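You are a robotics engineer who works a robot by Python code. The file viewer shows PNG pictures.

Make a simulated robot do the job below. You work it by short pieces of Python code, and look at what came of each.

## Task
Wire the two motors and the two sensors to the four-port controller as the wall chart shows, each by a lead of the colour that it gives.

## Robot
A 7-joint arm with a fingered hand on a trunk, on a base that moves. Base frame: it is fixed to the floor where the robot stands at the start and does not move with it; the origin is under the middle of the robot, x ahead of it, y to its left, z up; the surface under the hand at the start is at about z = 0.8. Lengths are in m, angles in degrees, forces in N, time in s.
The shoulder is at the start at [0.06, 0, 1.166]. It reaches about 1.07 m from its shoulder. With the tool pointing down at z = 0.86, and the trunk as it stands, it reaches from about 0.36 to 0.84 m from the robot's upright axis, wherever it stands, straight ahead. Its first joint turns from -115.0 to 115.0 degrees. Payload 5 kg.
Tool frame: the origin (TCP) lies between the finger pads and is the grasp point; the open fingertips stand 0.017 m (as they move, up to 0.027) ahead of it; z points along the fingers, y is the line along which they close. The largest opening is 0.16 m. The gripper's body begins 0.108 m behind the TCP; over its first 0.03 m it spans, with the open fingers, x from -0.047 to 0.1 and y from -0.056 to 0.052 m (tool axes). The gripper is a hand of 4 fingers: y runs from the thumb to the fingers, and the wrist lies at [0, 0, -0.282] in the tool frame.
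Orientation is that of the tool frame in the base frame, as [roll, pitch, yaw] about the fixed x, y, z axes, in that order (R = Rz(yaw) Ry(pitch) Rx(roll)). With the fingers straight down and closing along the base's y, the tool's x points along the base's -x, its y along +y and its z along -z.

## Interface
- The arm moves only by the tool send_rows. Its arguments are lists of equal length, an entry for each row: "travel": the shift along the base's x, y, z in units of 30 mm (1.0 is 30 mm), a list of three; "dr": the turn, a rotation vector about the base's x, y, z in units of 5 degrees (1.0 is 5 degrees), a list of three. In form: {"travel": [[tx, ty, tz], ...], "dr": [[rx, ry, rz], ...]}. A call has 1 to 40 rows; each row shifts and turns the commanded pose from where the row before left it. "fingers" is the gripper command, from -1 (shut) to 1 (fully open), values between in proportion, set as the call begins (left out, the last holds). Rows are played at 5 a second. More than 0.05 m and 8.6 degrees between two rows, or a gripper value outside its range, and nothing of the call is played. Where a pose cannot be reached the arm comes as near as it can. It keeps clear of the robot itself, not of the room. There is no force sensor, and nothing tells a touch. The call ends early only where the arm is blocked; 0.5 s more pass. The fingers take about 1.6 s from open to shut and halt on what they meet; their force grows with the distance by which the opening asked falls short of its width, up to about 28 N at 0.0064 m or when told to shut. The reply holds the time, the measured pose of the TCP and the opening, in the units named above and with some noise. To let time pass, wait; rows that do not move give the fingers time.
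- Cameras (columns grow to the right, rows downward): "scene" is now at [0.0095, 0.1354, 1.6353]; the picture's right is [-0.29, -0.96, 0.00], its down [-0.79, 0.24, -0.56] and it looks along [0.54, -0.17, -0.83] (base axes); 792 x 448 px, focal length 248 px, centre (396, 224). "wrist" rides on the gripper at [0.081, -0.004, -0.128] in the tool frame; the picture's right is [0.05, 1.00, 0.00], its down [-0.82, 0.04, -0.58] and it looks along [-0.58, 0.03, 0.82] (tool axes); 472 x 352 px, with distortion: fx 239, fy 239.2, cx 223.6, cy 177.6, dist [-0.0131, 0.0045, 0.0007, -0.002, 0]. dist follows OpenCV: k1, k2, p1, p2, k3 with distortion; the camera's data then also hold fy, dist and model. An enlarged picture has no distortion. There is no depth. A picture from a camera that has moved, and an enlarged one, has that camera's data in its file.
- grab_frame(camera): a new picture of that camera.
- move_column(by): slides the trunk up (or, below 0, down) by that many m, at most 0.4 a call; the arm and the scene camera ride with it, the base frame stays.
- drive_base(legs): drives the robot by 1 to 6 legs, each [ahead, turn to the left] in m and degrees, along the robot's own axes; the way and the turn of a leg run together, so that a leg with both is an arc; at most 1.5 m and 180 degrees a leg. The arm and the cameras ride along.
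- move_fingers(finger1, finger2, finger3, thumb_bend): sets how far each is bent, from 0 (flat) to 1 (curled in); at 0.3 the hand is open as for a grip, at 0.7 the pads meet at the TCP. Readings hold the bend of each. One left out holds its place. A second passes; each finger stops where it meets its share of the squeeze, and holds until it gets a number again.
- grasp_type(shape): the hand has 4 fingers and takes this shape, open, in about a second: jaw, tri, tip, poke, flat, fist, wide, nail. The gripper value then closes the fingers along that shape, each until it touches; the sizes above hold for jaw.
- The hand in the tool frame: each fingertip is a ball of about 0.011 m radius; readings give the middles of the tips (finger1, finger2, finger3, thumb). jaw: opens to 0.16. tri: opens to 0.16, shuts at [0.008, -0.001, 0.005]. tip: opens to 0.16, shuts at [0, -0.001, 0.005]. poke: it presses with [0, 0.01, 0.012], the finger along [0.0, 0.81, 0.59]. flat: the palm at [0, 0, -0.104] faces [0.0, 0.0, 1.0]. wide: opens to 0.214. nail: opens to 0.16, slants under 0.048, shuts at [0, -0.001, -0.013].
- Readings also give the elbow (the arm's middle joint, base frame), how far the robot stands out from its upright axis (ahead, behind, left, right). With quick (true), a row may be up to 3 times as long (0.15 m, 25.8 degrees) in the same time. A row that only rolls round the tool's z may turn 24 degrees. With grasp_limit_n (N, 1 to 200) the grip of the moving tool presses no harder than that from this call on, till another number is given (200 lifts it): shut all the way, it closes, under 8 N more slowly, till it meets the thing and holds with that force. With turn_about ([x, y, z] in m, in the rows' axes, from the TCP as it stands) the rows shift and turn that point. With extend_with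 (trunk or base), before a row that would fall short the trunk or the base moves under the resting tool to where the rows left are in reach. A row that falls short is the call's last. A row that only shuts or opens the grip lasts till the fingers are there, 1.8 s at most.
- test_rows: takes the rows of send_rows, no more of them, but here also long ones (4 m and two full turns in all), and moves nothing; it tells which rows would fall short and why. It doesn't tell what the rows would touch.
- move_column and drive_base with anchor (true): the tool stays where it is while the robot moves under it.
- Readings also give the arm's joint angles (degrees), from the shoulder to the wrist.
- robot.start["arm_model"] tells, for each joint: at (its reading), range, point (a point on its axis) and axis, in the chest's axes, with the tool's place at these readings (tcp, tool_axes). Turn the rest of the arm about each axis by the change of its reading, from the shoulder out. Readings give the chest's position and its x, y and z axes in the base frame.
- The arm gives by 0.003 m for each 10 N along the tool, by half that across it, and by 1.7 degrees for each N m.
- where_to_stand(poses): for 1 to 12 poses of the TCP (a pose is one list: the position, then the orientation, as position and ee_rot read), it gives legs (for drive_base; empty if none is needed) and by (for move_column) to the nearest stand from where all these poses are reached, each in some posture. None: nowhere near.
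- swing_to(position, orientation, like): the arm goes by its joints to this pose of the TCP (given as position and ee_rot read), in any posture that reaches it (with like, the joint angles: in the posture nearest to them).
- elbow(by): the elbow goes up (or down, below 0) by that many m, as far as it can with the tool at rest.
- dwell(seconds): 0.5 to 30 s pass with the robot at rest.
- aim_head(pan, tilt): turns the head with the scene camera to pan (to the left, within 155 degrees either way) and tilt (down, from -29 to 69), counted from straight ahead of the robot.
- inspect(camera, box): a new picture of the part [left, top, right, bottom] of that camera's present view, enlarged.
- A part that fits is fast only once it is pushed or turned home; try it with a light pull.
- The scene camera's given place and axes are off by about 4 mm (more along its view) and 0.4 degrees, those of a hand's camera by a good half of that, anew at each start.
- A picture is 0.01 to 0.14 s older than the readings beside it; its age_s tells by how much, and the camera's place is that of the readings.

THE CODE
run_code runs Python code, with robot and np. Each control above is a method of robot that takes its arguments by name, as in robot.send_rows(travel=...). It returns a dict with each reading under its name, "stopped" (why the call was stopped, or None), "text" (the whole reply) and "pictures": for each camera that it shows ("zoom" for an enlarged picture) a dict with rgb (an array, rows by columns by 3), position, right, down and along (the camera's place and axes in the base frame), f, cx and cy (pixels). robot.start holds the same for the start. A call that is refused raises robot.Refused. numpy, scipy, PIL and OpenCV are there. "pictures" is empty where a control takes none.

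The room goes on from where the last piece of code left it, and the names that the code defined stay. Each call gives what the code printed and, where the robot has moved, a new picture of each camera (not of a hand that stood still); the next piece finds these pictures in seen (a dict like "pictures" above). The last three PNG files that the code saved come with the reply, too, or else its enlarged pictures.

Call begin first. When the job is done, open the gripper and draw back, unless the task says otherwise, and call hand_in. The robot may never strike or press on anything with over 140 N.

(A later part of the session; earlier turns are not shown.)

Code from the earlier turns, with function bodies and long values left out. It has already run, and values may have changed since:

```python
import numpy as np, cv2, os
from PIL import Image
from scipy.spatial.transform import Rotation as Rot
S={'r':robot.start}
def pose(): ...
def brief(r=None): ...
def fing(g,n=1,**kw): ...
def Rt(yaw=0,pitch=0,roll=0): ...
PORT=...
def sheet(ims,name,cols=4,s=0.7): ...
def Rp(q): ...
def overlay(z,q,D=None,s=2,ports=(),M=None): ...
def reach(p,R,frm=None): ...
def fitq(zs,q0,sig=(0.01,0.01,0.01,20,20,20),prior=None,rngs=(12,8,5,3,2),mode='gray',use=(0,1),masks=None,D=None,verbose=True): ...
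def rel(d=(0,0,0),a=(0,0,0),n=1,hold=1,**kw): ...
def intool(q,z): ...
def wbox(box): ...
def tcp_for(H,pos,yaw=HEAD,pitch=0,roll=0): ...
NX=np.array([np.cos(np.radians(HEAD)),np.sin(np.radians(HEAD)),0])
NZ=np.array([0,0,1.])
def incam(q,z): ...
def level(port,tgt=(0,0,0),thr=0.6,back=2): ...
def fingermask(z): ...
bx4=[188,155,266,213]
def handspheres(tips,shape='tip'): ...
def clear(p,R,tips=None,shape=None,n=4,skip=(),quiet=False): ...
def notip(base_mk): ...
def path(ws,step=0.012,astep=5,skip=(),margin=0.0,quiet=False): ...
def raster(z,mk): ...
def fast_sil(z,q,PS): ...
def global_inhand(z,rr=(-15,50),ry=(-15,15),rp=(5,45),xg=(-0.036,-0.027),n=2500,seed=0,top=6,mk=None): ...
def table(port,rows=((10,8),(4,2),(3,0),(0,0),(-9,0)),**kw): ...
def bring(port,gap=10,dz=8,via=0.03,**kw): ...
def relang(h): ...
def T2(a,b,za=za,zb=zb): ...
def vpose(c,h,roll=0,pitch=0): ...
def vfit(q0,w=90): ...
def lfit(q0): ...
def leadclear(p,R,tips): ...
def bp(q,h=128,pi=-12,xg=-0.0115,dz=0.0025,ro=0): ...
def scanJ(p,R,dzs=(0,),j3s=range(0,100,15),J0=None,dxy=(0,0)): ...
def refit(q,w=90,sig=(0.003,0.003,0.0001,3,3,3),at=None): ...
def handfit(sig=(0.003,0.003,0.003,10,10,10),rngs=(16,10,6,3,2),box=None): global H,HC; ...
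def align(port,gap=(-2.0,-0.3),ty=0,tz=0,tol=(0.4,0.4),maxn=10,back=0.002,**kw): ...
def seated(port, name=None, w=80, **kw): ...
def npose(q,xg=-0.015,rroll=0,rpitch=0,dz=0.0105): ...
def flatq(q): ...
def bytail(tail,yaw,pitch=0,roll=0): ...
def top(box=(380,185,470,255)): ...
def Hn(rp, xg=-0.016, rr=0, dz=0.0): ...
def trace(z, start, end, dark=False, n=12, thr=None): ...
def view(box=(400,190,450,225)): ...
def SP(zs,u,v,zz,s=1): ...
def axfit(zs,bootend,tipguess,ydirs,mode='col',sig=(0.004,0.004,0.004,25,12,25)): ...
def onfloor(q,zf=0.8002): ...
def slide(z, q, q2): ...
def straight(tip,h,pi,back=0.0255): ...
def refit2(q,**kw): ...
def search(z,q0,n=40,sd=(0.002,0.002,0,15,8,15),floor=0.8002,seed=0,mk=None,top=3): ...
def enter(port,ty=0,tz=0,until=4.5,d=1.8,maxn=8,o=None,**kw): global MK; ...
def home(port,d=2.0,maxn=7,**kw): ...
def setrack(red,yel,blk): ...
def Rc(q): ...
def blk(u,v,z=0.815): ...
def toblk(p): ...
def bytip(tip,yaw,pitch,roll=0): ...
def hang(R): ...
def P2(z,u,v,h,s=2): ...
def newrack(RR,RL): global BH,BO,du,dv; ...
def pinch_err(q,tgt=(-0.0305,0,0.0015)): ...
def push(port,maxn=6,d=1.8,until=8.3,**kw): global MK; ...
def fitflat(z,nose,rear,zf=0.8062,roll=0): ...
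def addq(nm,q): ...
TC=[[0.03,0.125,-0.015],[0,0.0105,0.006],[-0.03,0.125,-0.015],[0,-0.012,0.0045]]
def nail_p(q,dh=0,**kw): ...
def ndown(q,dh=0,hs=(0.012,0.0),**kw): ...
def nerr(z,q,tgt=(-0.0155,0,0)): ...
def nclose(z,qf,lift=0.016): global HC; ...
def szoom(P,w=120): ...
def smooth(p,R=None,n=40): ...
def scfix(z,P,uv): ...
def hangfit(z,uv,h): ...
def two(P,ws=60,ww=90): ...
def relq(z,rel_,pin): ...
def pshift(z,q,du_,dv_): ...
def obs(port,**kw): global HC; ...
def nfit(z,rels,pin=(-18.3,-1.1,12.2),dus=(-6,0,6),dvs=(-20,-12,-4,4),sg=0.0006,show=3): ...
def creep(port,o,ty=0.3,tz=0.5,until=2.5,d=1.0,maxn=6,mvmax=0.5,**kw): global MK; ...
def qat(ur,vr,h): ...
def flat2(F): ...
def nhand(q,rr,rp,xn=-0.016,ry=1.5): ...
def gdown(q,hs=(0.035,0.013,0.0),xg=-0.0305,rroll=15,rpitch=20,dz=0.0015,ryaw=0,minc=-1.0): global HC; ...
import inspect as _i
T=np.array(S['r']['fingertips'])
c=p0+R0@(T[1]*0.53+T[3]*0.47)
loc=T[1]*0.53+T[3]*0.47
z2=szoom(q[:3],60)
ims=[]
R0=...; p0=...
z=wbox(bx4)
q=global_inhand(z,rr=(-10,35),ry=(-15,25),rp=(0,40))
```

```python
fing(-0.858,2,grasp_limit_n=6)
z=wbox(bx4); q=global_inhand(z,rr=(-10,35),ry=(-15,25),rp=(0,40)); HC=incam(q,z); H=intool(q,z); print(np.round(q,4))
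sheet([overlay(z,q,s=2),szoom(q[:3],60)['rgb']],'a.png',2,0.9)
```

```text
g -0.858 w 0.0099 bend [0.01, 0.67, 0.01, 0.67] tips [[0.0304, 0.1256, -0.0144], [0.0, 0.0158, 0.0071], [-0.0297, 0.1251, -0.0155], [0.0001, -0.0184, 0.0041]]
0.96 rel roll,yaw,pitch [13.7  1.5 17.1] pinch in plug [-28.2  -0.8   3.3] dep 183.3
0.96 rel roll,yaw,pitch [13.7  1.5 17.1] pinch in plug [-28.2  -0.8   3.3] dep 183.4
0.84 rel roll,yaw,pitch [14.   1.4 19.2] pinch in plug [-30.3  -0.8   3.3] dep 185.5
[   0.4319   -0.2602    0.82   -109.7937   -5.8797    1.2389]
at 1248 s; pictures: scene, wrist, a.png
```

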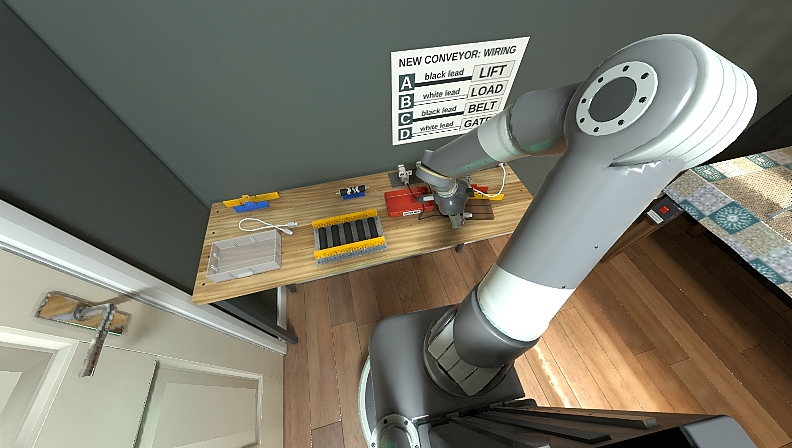

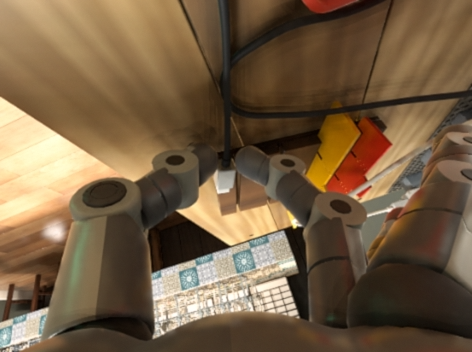

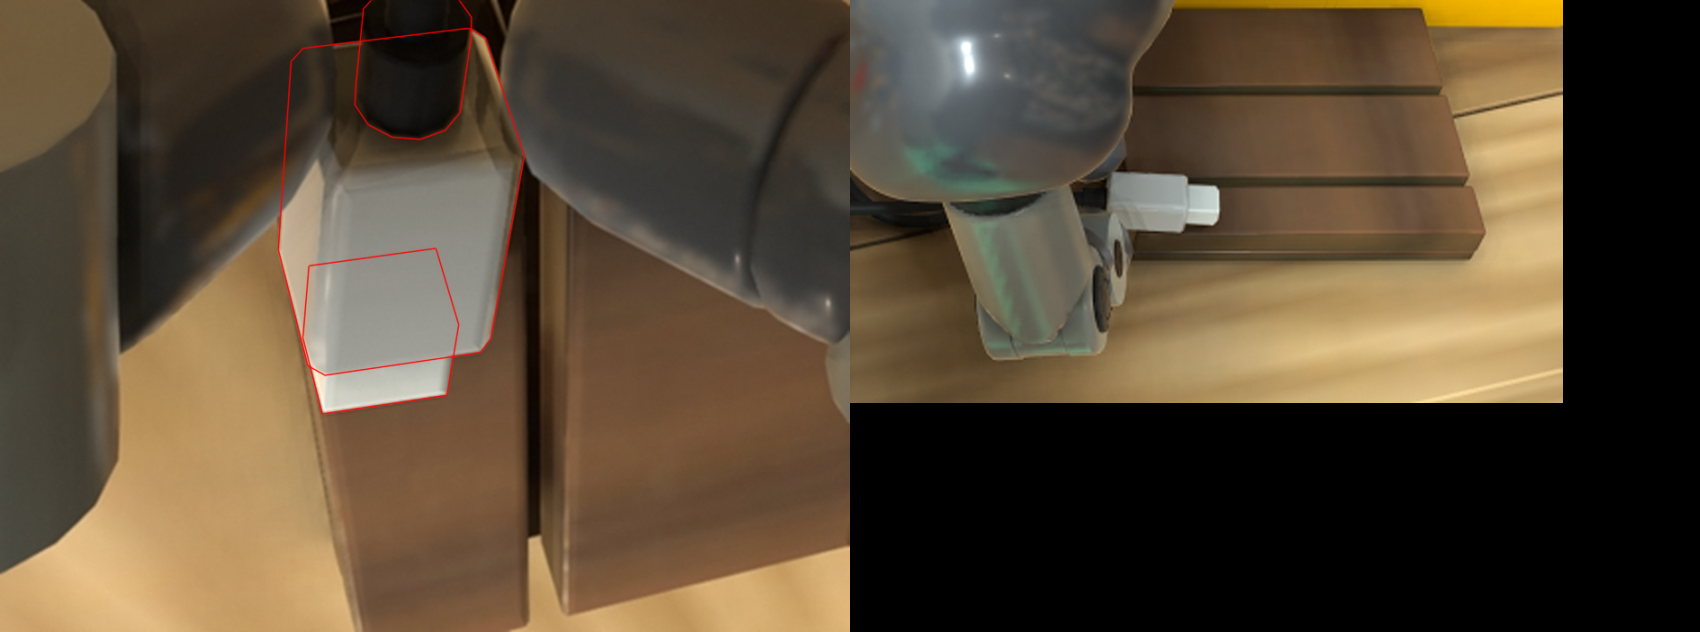

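```python
p0,R0=pose(); T=np.array(S['r']['fingertips']); loc=T[1]*0.53+T[3]*0.47; c=p0+R0@loc; print('pinch',c,toblk(c),hang(R0))
print('rear',toblk(q[:3]-Rp(q)[:,0]*0.022))
for (hd,pi,ro,dz) in [(-113,23,16,0),(-113,23,16,-0.002),(-112,26,15,-0.002),(-112,26,14,-0.0025),(-112,28,14,-0.0025)]:
    R=Rt(hd,pi,ro); cc=c+[0,0,dz]; p=cc-R@loc; print(hd,pi,ro,dz); clear(p,R); clear(p,R,tips=TC)
    Hh=(R.T@(q[:3]-p),R.T@Rp(q)); print(relang(Hh), (p+R@T[1])[2],(p+R@T[3])[2])
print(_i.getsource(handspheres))
```

```text
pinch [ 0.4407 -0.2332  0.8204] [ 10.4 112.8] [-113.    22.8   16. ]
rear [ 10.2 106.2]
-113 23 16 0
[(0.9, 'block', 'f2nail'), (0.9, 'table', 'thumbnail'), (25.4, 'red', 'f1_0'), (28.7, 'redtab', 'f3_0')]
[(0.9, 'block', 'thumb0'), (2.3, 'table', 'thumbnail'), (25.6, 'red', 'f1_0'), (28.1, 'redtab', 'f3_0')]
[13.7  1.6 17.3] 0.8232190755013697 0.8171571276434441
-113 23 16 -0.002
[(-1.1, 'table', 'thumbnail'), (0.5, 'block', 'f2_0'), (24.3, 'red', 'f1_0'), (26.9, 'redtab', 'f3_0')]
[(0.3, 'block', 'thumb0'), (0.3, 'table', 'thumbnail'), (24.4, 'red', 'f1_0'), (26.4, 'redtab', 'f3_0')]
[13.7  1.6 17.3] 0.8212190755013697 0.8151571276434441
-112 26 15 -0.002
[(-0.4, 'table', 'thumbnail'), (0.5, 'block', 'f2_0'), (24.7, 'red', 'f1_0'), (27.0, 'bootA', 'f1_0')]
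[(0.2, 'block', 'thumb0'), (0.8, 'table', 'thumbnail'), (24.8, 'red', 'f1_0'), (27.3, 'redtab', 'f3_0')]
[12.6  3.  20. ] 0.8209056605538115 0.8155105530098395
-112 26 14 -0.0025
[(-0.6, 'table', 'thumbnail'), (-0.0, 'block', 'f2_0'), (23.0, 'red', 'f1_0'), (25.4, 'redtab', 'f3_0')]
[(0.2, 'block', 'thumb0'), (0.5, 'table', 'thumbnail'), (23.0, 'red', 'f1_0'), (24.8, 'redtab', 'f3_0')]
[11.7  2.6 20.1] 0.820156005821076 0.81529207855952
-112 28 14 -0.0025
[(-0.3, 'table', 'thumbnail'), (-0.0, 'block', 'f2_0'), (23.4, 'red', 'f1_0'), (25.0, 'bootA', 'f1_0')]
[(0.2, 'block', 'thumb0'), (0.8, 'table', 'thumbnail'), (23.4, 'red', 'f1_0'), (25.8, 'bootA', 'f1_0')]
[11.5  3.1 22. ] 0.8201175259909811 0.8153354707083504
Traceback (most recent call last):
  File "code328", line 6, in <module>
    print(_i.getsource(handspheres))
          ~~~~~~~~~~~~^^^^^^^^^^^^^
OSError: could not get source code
at 1248 s; pictures: none, as the robot has not moved
```

```python
R=Rt(-112,26,15); cc=c+[0.0001,0.0004,-0.002]; p=cc-R@loc
p0,R0=pose(); rel(p-p0,Rot.from_matrix(R@R0.T).as_rotvec(degrees=True),n=3)
z=wbox(bx4); q=global_inhand(z,rr=(-5,30),ry=(-12,15),rp=(5,40),xg=(-0.034,-0.025)); HC=incam(q,z); H=intool(q,z); print(np.round(q,4)); brief(); print(S['r']['fingertips'])
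sheet([overlay(z,q,s=2),szoom(q[:3],60)['rgb']],'a.png',2,0.9)
```

```text
0.96 rel roll,yaw,pitch [12.4  2.5 19.7] pinch in plug [-28.   -0.5   2.8] dep 182.6
0.96 rel roll,yaw,pitch [12.4  2.5 19.7] pinch in plug [-28.   -0.5   2.8] dep 182.6
0.96 rel roll,yaw,pitch [12.4  2.5 19.7] pinch in plug [-28.   -0.5   2.8] dep 182.6
[   0.4322   -0.2582    0.8207 -109.7126   -5.999     1.3223]
t 1252.7 pos [0.44, -0.2289, 0.8243] rot [165.1, 25.7, 67.7] w 0.0113 stop None J [54.0, 24.3, 56.1, 131.6, -85.8, 63.2, 52.6] elbow [0.1597, -0.1903, 1.3522]
[[0.0304, 0.1256, -0.0144], [-0.0003, 0.0165, 0.0057], [-0.0297, 0.1251, -0.0155], [0.0, -0.0167, 0.0033]]
at 1255 s; pictures: scene, wrist, a.png
```

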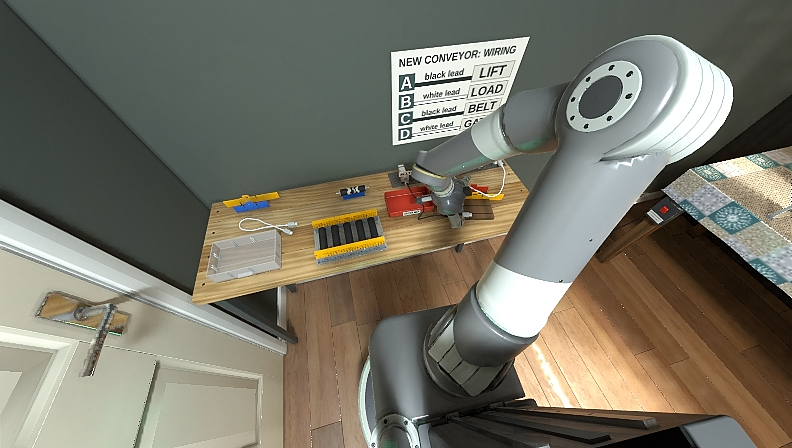

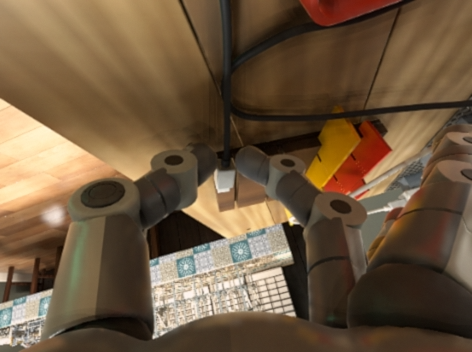

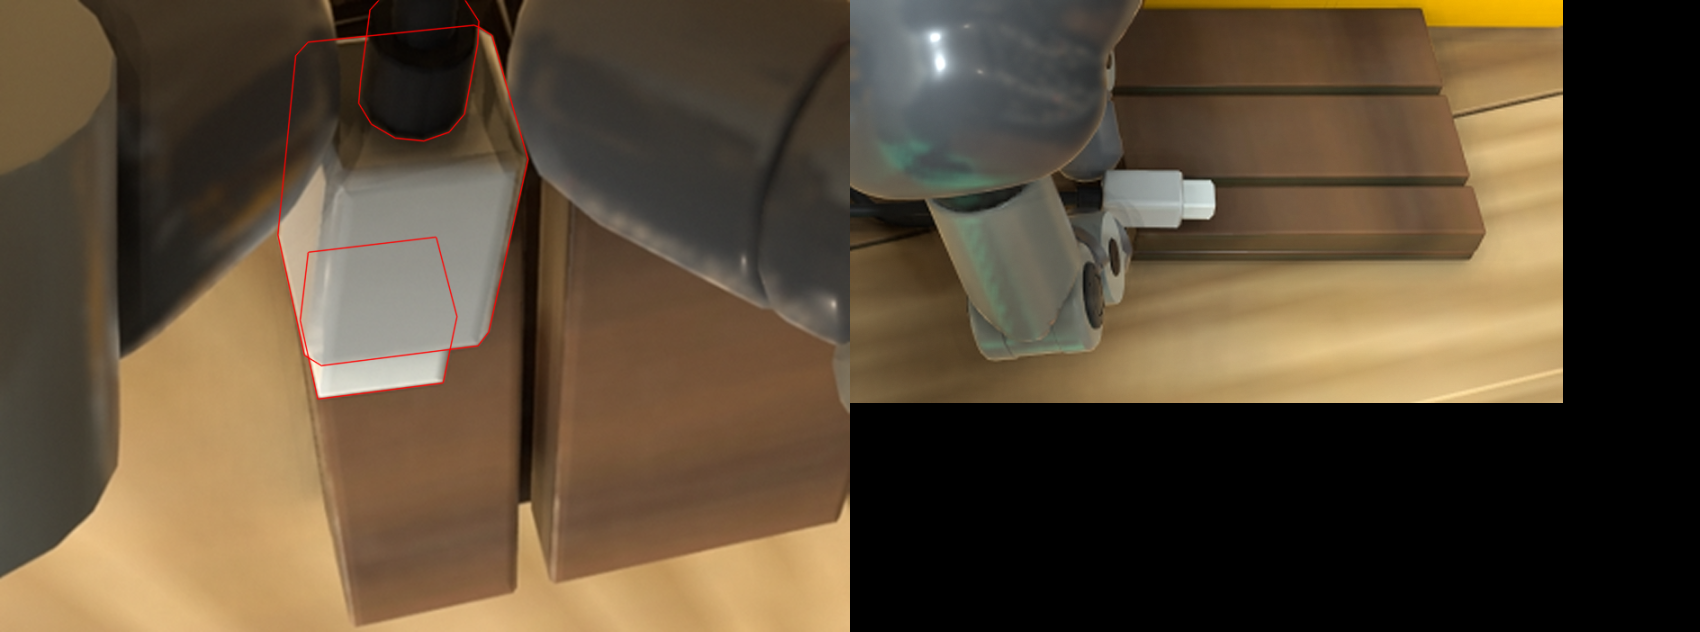

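```python
fing(-0.908,2,grasp_limit_n=6)
z=wbox(bx4); q=global_inhand(z,rr=(-5,30),ry=(-12,15),rp=(5,40),xg=(-0.034,-0.025),n=1500); HC=incam(q,z); H=intool(q,z); print(np.round(q,4)); brief(); print(S['r']['fingertips'])
print('rear',toblk(q[:3]-Rp(q)[:,0]*0.022))
sheet([overlay(z,q,s=2),szoom(q[:3],60)['rgb']],'a.png',2,0.9)
```

```text
g -0.908 w 0.0084 bend [0.15, 0.7, 0.16, 0.68] tips [[0.0301, 0.109, -0.0023], [-0.0001, 0.0111, 0.0053], [-0.0301, 0.1081, -0.0027], [-0.0003, -0.0151, 0.0033]]
0.98 rel roll,yaw,pitch [11.9  0.4 16.7] pinch in plug [-29.7  -0.6  -0.2] dep 183.3
0.98 rel roll,yaw,pitch [11.9  0.3 16.8] pinch in plug [-29.7  -0.6  -0.2] dep 183.4
0.98 rel roll,yaw,pitch [11.9  0.3 16.7] pinch in plug [-29.8  -0.6  -0.1] dep 183.4
[   0.431    -0.2593    0.8238 -108.2384   -9.3775    1.7149]
t 1256.3 pos [0.4405, -0.2294, 0.8227] rot [165.1, 25.7, 67.8] w 0.0084 stop None J [54.0, 24.4, 56.1, 131.7, -86.0, 63.1, 52.8] elbow [0.1616, -0.1932, 1.3518]
[[0.0301, 0.109, -0.0023], [-0.0001, 0.0111, 0.0053], [-0.0301, 0.1081, -0.0027], [-0.0003, -0.0151, 0.0033]]
rear [  8.6 106.9]
at 1256 s; pictures: scene, wrist, a.png
```

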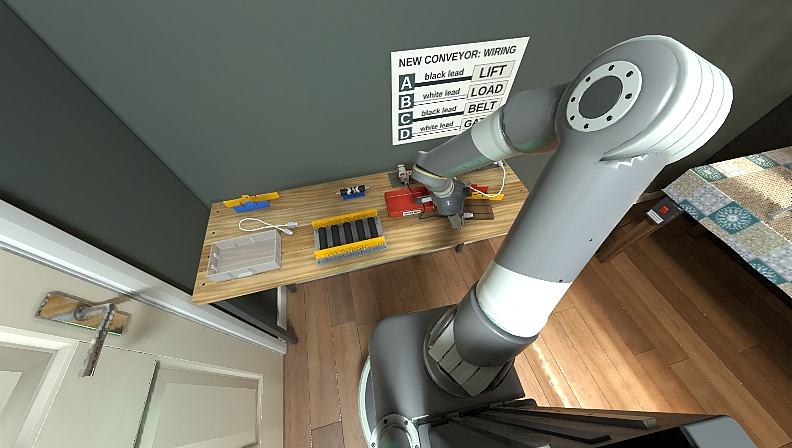

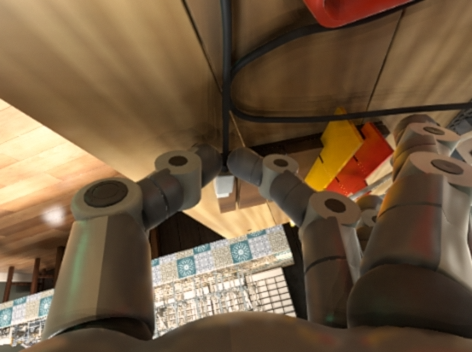

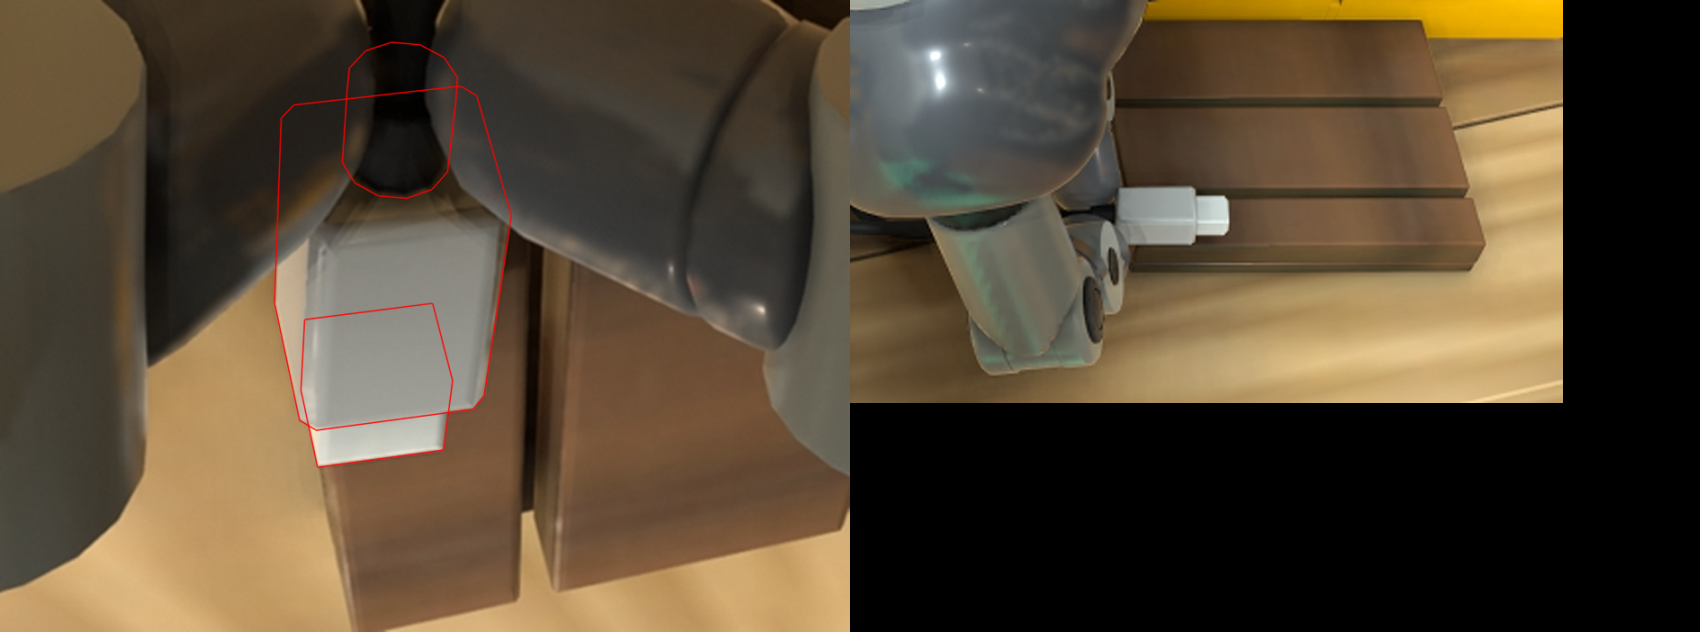

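```python
ims=[]
fing(-1,2,grasp_limit_n=6); fing(-1,3,grasp_limit_n=13); ims.append(wbox(bx4)['rgb'])
rel([0,0,0.02],n=4); flat2(13)
z=wbox(bx4); q=global_inhand(z,rr=(-5,30),ry=(-12,15),rp=(5,45),xg=(-0.036,-0.027),n=2000); HC=incam(q,z); H=intool(q,z); print(np.round(q,4)); brief(); print(S['r']['fingertips'])
ims+= [overlay(z,q,s=1),szoom(q[:3],60)['rgb']]
sheet(ims,'a.png',3,1.0)
```

```text
g -1 w 0.0086 bend [0.15, 0.7, 0.15, 0.68] tips [[0.03, 0.1106, -0.0037], [-0.0001, 0.0111, 0.0053], [-0.03, 0.1107, -0.0039], [-0.0003, -0.0151, 0.0033]]
g -1 w 0.0078 bend [0.25, 0.71, 0.25, 0.68] tips [[0.0297, 0.0968, 0.0024], [0.0004, 0.0104, 0.0051], [-0.0303, 0.0963, 0.0046], [-0.0003, -0.0151, 0.0033]]
idle [0.1261 0.1222]
0.93 rel roll,yaw,pitch [10.5 -0.2 18.1] pinch in plug [-32.5  -1.4   0.9] dep 185.4
0.93 rel roll,yaw,pitch [10.4 -0.3 18.1] pinch in plug [-32.2  -1.3   0.8] dep 185.1
0.93 rel roll,yaw,pitch [10.5 -0.2 18.1] pinch in plug [-32.5  -1.4   1. ] dep 185.4
[   0.4309   -0.263     0.8429 -107.3417   -8.1528    3.0813]
t 1261.1 pos [0.4403, -0.2302, 0.8433] rot [165.0, 25.7, 67.8] w 0.1298 stop None J [57.0, 21.6, 59.1, 131.2, -82.3, 63.4, 48.8] elbow [0.1492, -0.1835, 1.3636]
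[[0.0303, 0.1261, -0.0159], [0.0004, 0.0104, 0.0051], [-0.0303, 0.1222, -0.0131], [-0.0003, -0.0151, 0.0033]]
at 1261 s; pictures: scene, wrist
```

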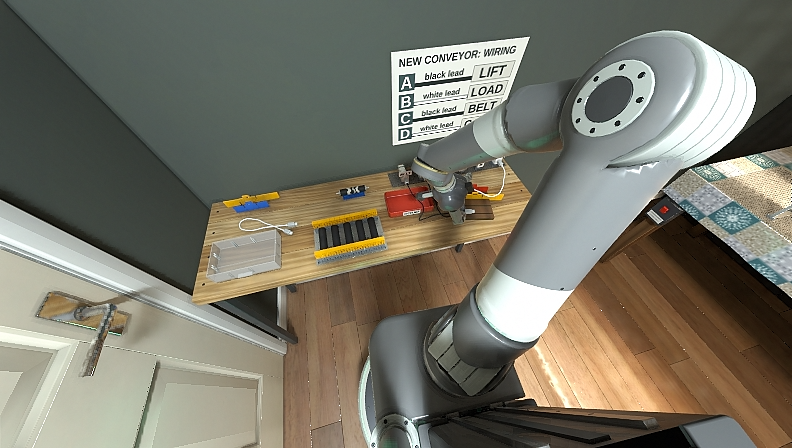

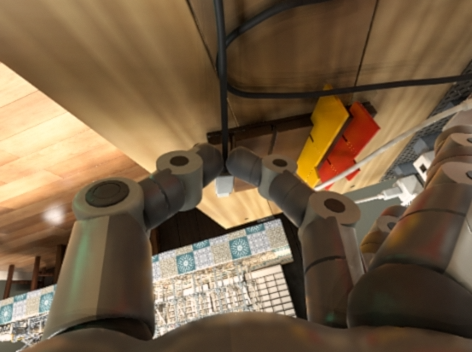

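```python
for d,dz in [(0.019,0.008),(0.012,0),(0.0,0),(-0.001,0)]:
    p,R=tcp_for(H,PORT['C']-NX*d+NZ*dz); print(d,np.round(p,4),hang(R)); clear(p,R,n=6)
p0,R0=pose()
pC,RC=tcp_for(H,PORT['C']-NX*0.03+NZ*0.05)
ws=[(p0+[0,0,0.05],R0),(np.array([0.49,-0.245,0.915]),Rt(-60,22,12)),(np.array([0.545,-0.275,0.915]),Rt(-10,19,11)),(pC,RC)]
for p,R in ws: clear(p,R); print(reach(p,R))
sheet(ims,'a.png',3,0.8)
```

```text
0.019 [ 0.5864 -0.2867  0.8493] [ 0.3 17.8 11.1]
[(14.7, 'bootB', 'f2_0'), (20.8, 'plugB', 'f2_0'), (24.0, 'LIFTlab', 'f3_0'), (25.2, 'red', 'f2_0'), (27.0, 'table', 'thumbnail'), (27.4, 'redtab', 'thumbdrum1')]
0.012 [ 0.5934 -0.2862  0.8413] [ 0.3 17.8 11.1]
[(6.7, 'bootB', 'f2_0'), (13.6, 'plugB', 'f2_0'), (13.9, 'LIFTlab', 'f3_0'), (19.0, 'table', 'thumbnail'), (21.9, 'bootA', 'f2_drum1'), (22.7, 'plugA', 'f2_drum1')]
0.0 [ 0.6054 -0.2854  0.8413] [ 0.3 17.8 11.1]
[(-1.2, 'bootB', 'f2_0'), (2.2, 'plugB', 'f2_0'), (4.5, 'LIFTlab', 'f3_0'), (17.5, 'plugA', 'f2_drum1'), (18.9, 'bootA', 'f2_0'), (19.0, 'table', 'thumbnail')]
-0.001 [ 0.6064 -0.2854  0.8413] [ 0.3 17.8 11.1]
[(-1.5, 'bootB', 'f2_0'), (1.3, 'plugB', 'f2_0'), (3.8, 'LIFTlab', 'f3_0'), (17.4, 'plugA', 'f2_drum1'), (18.7, 'bootA', 'f2_0'), (19.0, 'ctrl', 'thumb0')]
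[(58.5, 'block', 'thumbnail'), (71.1, 'table', 'thumbnail'), (74.5, 'yel', 'f2_drum1'), (75.0, 'ctrl', 'f1_0')]
every row is in reach
fingertips at the last pose, as now bent (base frame): [[0.567, -0.229, 0.922], [0.45, -0.235, 0.89], [0.544, -0.28, 0.945], [0.427, -0.227, 0.886]]
[(64.5, 'yel', 'f2nail'), (73.4, 'yeltab', 'thumbnail'), (79.5, 'block', 'thumbnail'), (79.8, 'LIFTlab', 'f1_0')]
every row is in reach
fingertips at the last pose, as now bent (base frame): [[0.572, -0.147, 0.941], [0.5, -0.24, 0.911], [0.598, -0.197, 0.96], [0.479, -0.253, 0.908]]
[(47.3, 'redtab', 'thumbnail'), (56.9, 'red', 'thumbnail'), (64.1, 'yeltab', 'thumb0'), (67.6, 'yel', 'thumbnail')]
every row is in reach
fingertips at the last pose, as now bent (base frame): [[0.526, -0.148, 0.941], [0.549, -0.263, 0.911], [0.582, -0.161, 0.958], [0.545, -0.288, 0.908]]
[(38.2, 'redtab', 'thumb0'), (46.1, 'bootB', 'f2nail'), (46.4, 'red', 'thumb0'), (49.5, 'plugB', 'f2nail')]
every row is in reach
fingertips at the last pose, as now bent (base frame): [[0.535, -0.167, 0.918], [0.577, -0.276, 0.887], [0.593, -0.17, 0.933], [0.578, -0.301, 0.884]]
at 1261 s; pictures: scene, wrist, a.png
```

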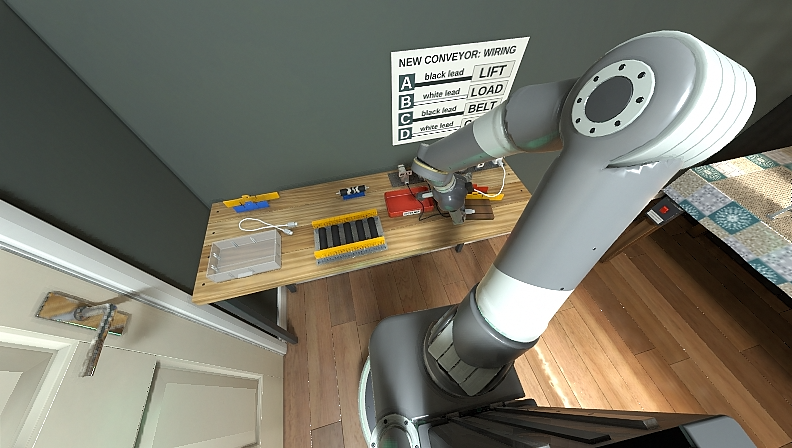

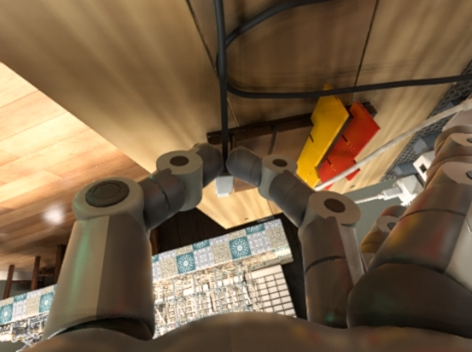

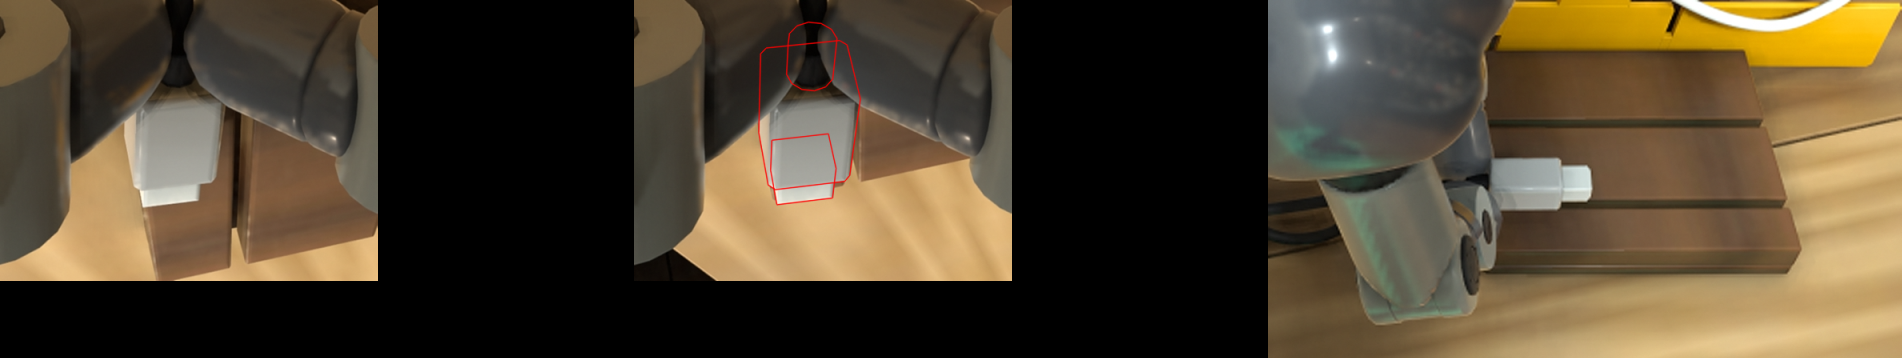

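```python
path(ws[:2],step=0.008,astep=3); rel()
z,q=handfit(sig=(0.002,0.002,0.002,6,6,6)); brief()
sheet([overlay(z,q,s=1),szoom([0.52,-0.22,0.82],200)['rgb']],'a.png',2,1.2)
```

```text
t 1266.6 pos [0.4909, -0.2436, 0.9123] rot [168.2, 22.6, 120.2] w 0.13 stop None J [97.8, 15.4, 86.8, 129.0, -54.1, 37.5, -22.8] elbow [0.0526, -0.1724, 1.3808]
score 0.88 q [  0.5093  -0.2704   0.9122 -55.7577  -4.6534   1.0185] rel [10.  -0.3 18.4] pinch in plug [-31.   -1.1  -1.6] dep 183.6
t 1267.0 pos [0.4908, -0.2438, 0.9122] rot [168.1, 22.6, 120.2] w 0.13 stop None J [97.8, 15.4, 86.8, 129.0, -54.0, 37.5, -22.7] elbow [0.0526, -0.1724, 1.3808]
at 1267 s; pictures: scene, wrist, a.png
```

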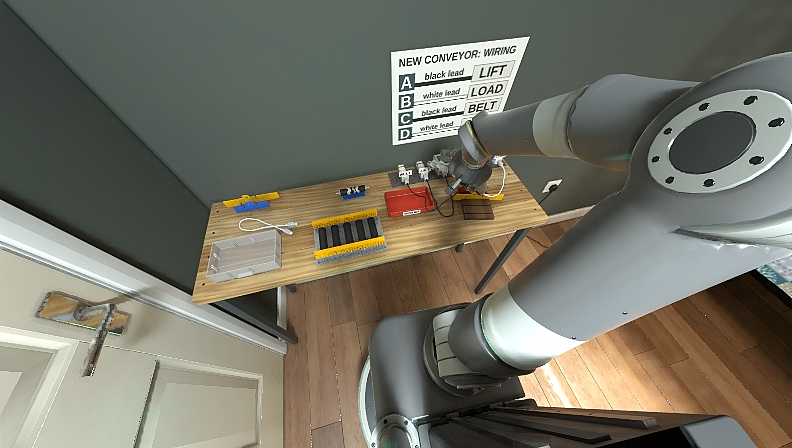

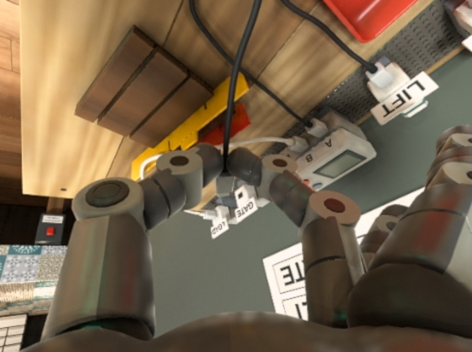

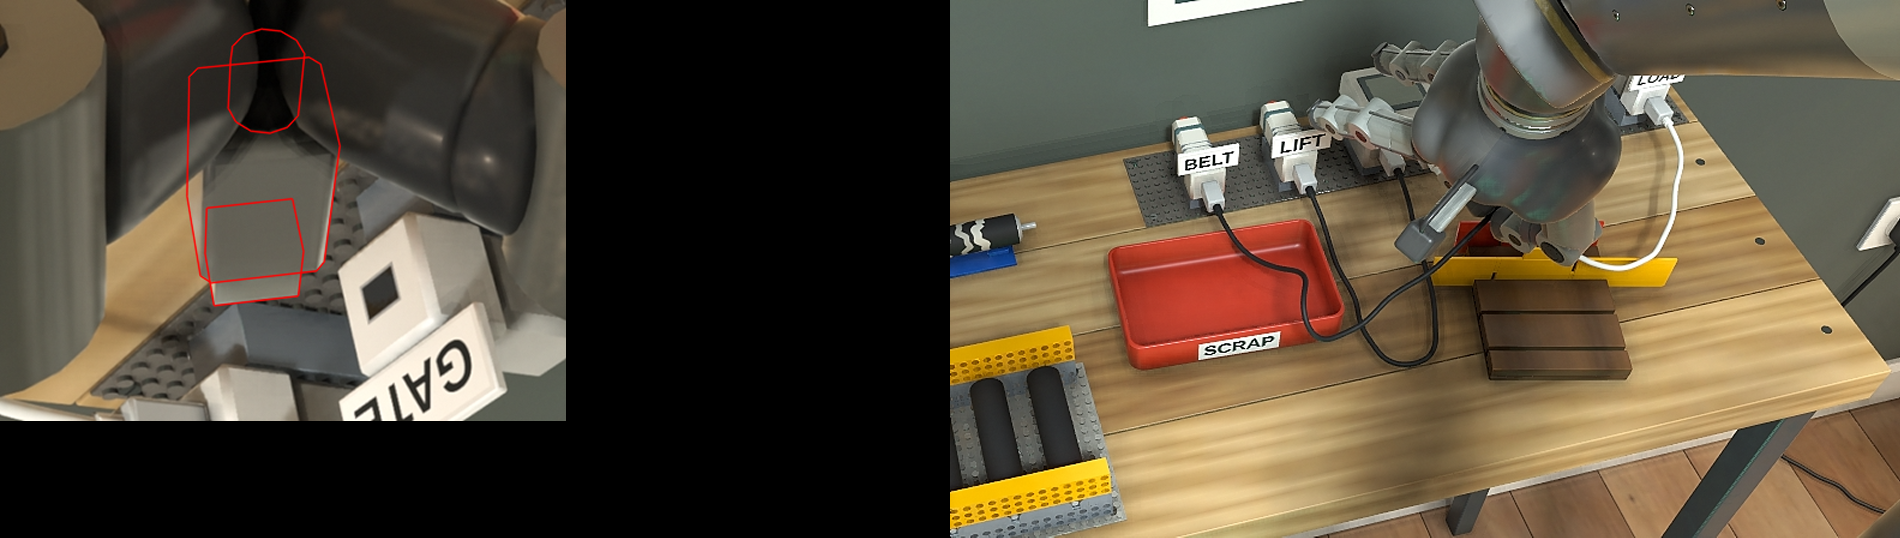

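```python
path(ws[2:],step=0.008,astep=3); rel()
z,q=handfit(sig=(0.002,0.002,0.002,6,6,6)); brief()
sheet([overlay(z,q,s=1),szoom([0.55,-0.24,0.82],160)['rgb']],'a.png',2,1.2)
```

```text
t 1272.0 pos [0.5753, -0.2874, 0.893] rot [168.6, 17.6, -179.8] w 0.1301 stop None J [82.9, 52.9, 79.2, 100.9, -62.0, 66.0, -105.4] elbow [0.107, -0.3715, 1.2352]
score 0.91 q [ 0.6049 -0.2849  0.8892  3.6966 -0.2173  0.7589] rel [ 9.9 -0.3 17.8] pinch in plug [-28.5  -1.7  -0.5] dep 183.1
t 1272.5 pos [0.5752, -0.2877, 0.8929] rot [168.8, 17.6, -180.0] w 0.1301 stop None J [82.9, 52.9, 79.2, 101.0, -62.0, 66.0, -105.3] elbow [0.107, -0.3715, 1.2352]
at 1273 s; pictures: scene, wrist, a.png
```

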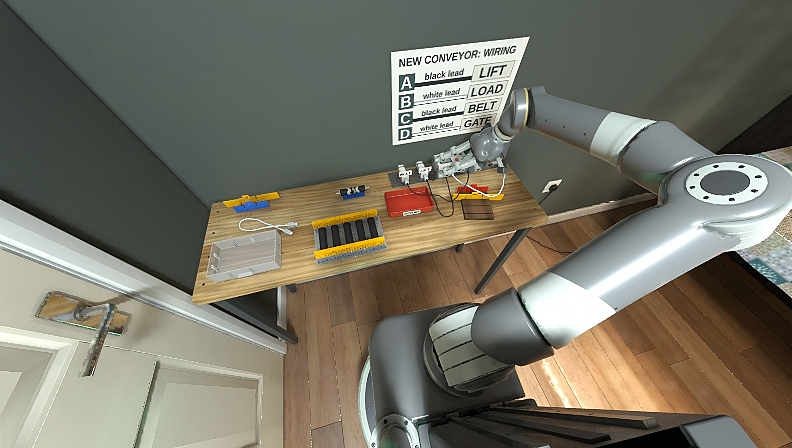

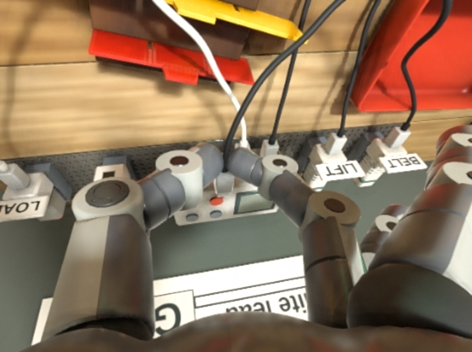

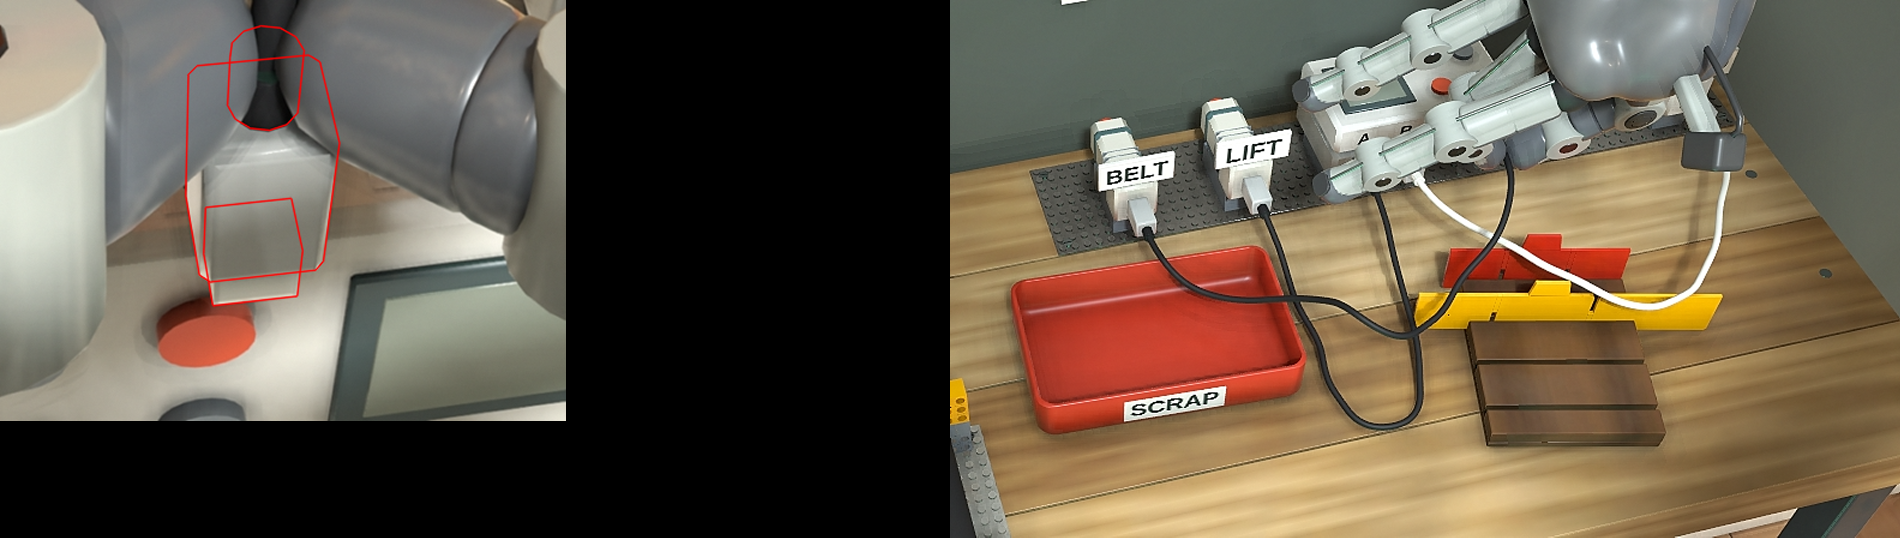

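```python
MK=fingermask; FIXDEP=None; OPT=dict(bxx=bx4,ysel=(-0.018,0.021))
p,R=tcp_for(H,PORT['C']-NX*0.021+NZ*0.010); clear(p,R)
path([(p,R)],step=0.006,astep=3); rel()
o=obs('C',**OPT); print(o, S['q'], np.linalg.norm(HC[0]))
Image.fromarray(S['ov']).save('a.png'); Image.fromarray(szoom(PORT['C']-NX*0.03,80)['rgb']).save('b.png')
```

```text
[(13.5, 'bootB', 'f2_0'), (19.1, 'plugB', 'f2_0'), (20.6, 'LIFTlab', 'f3_0'), (27.1, 'red', 'f2_drum1')]
t 1274.5 pos [0.5909, -0.2877, 0.8492] rot [169.7, 17.3, -179.6] w 0.1301 stop None J [78.8, 56.1, 74.9, 100.6, -65.6, 62.2, -101.9] elbow [0.1269, -0.3764, 1.2163]
tip [-8.56 -1.61  7.14] rigid [-8.43 -1.65  7.25] ypr [0.  1.  0.1] moved 0.04 dep 183.0 fix [-0.2  1.4 -0.1] ncc 0.98
[-8.5551 -1.6066  7.1411] [ 0.6215 -0.2854  0.8434  3.9225  0.9884  0.1089] 0.18301256199100477
at 1275 s; pictures: scene, wrist, a.png, b.png
```

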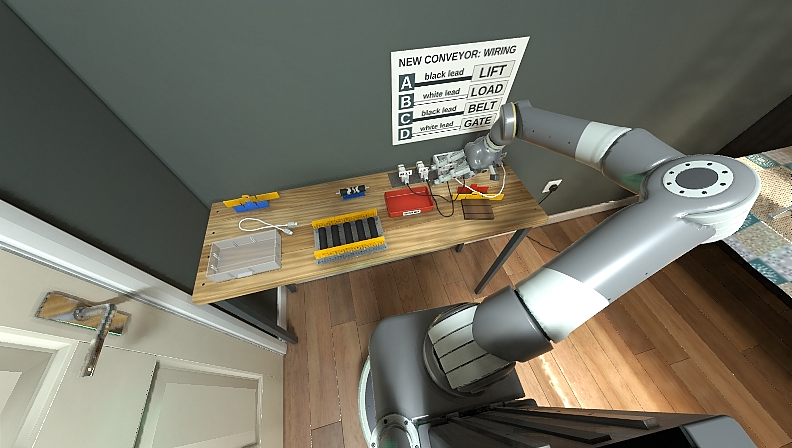

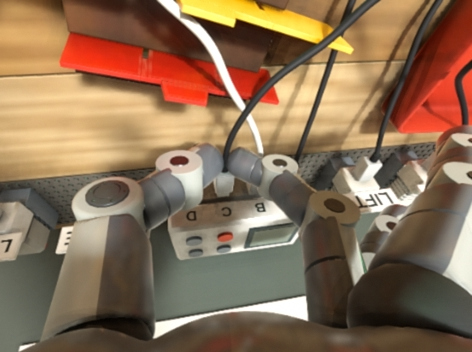

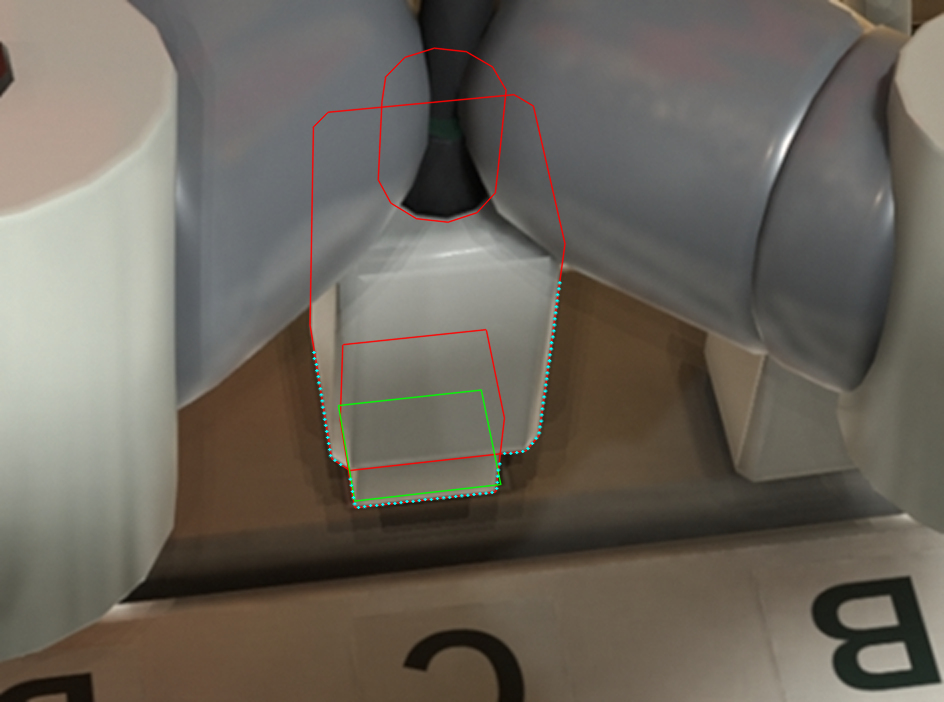

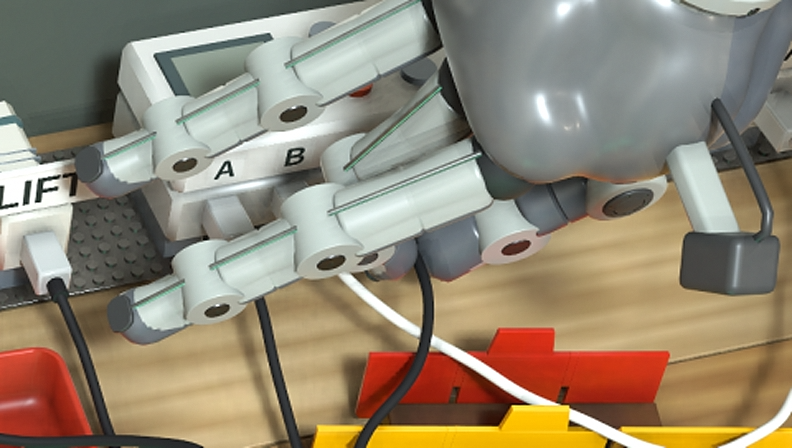

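```python
FIXDEP=0.1842; HC=(HC[0]*FIXDEP/np.linalg.norm(HC[0]),HC[1])
o=obs('C',**OPT); level('C'); 
o,ok=align('C',tz=0.4,**OPT); print(o,ok)
Image.fromarray(S['ov']).save('a.png')
```

```text
tip [-7.92 -1.55  6.72] rigid [-7.74 -1.48  6.56] ypr [-0.   1.2 -0.2] moved 0.06 dep 183.9 fix [-0.3  1.4  0. ] ncc 0.98
tip [-11.38  -1.05   6.53] rigid [-11.19  -0.99   6.37] ypr [-0.1  0.  -0.2] moved 0.03 dep 184.0 fix [ 0.6 -0.3 -0.9] ncc 0.99
tip [-5.54  0.44  2.83] rigid [-5.35  0.48  2.77] ypr [-0.2  0.  -0.2] moved 0.06 dep 184.0 fix [ 2.5 -0.7 -0.2] ncc 0.98
tip [-1.17  0.97  0.  ] rigid [-0.92  0.96 -0.01] ypr [-0.   0.5 -0.2] moved 0.07 dep 183.9 fix [ 0.8 -0.3 -0.6] ncc 0.98
tip [-2.36  0.01  1.06] rigid [-2.17  0.04  0.9 ] ypr [-0.1  0.3  0.2] moved 0.02 dep 184.0 fix [ 1.1  0.3 -1. ] ncc 0.98
tip [-1.9   0.16  0.63] rigid [-1.69  0.2   0.51] ypr [-0.1  0.4  0.1] moved 0.02 dep 184.0 fix [ 1.6  0.5 -1.2] ncc 0.98
[-1.9042  0.1623  0.6265] True
at 1279 s; pictures: scene, wrist, a.png
```

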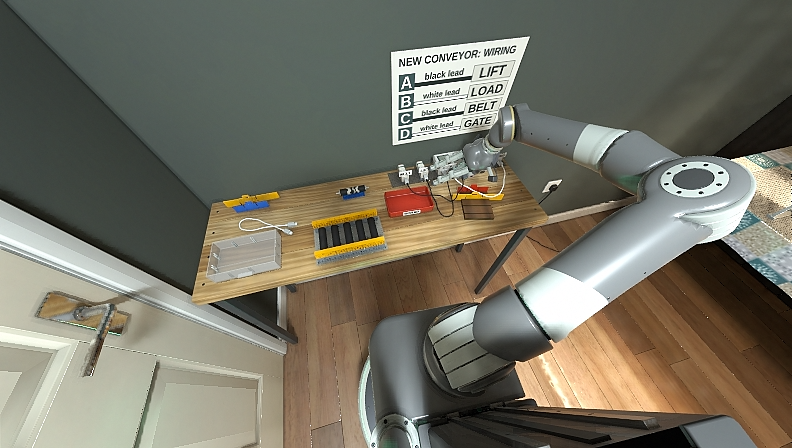

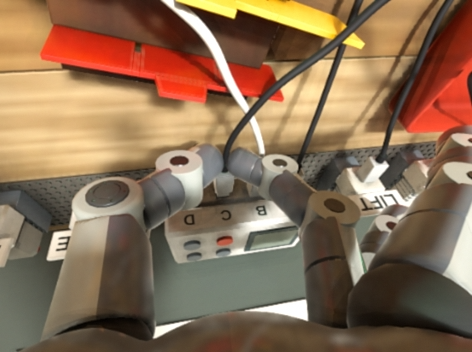

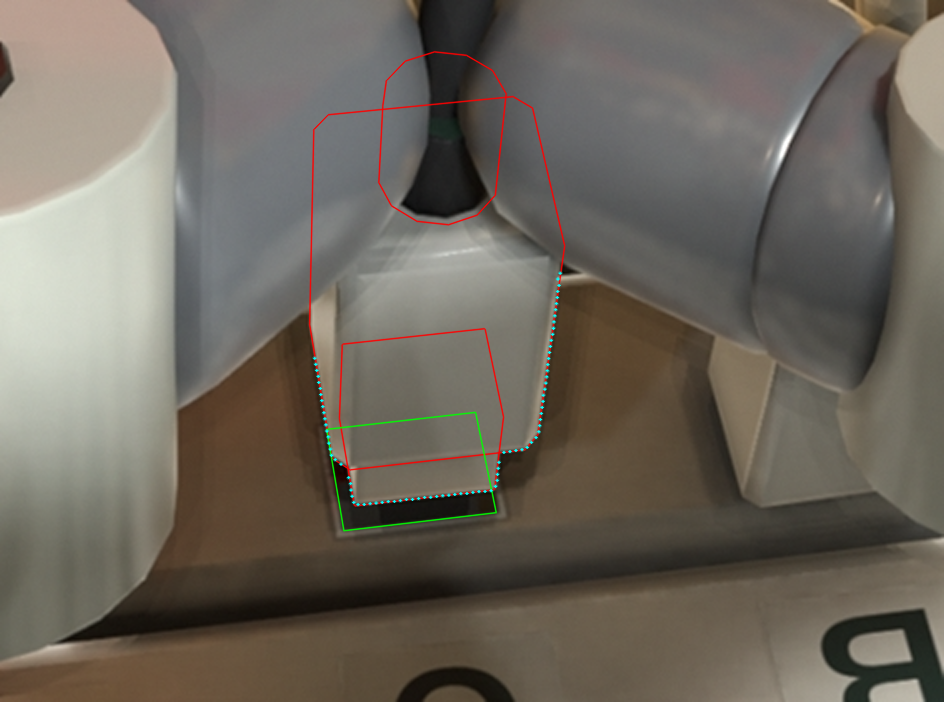

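```python
o=creep('C',o,ty=0.1,tz=0.4,until=2.5,d=1.0,maxn=6,**OPT); print(o)
Image.fromarray(S['ov']).save('b.png')
```

```text
tip [-0.75  0.76  1.46] rigid [-0.52  0.78  1.37] ypr [-0.1  0.7  0. ] moved 0.02 dep 183.9 fix [0.9 0.8 0.2] ncc 0.98
tip [-0.04 -0.52  1.25] rigid [ 0.18 -0.5   1.1 ] ypr [ 0.1  0.8 -0.3] moved 0.02 dep 183.9 fix [ 1.2 -0.7  0. ] ncc 0.98
tip [ 1.24 -0.55  0.48] rigid [ 0.96 -0.78  0.15] ypr [ 1.6 -0.1  1. ] moved 0.32 dep 184.3 fix [ 0.5 -0.6 -0. ] ncc 0.98
tip [ 1.88  0.05 -0.25] rigid [2.37 0.1  0.39] ypr [ 0.  -0.2  3. ] moved 0.86 dep 184.2 fix [ 1.2 -0.2  0.8] ncc 0.99
[ 1.8785  0.0538 -0.2505]
at 1281 s; pictures: scene, wrist, a.png, b.png
```

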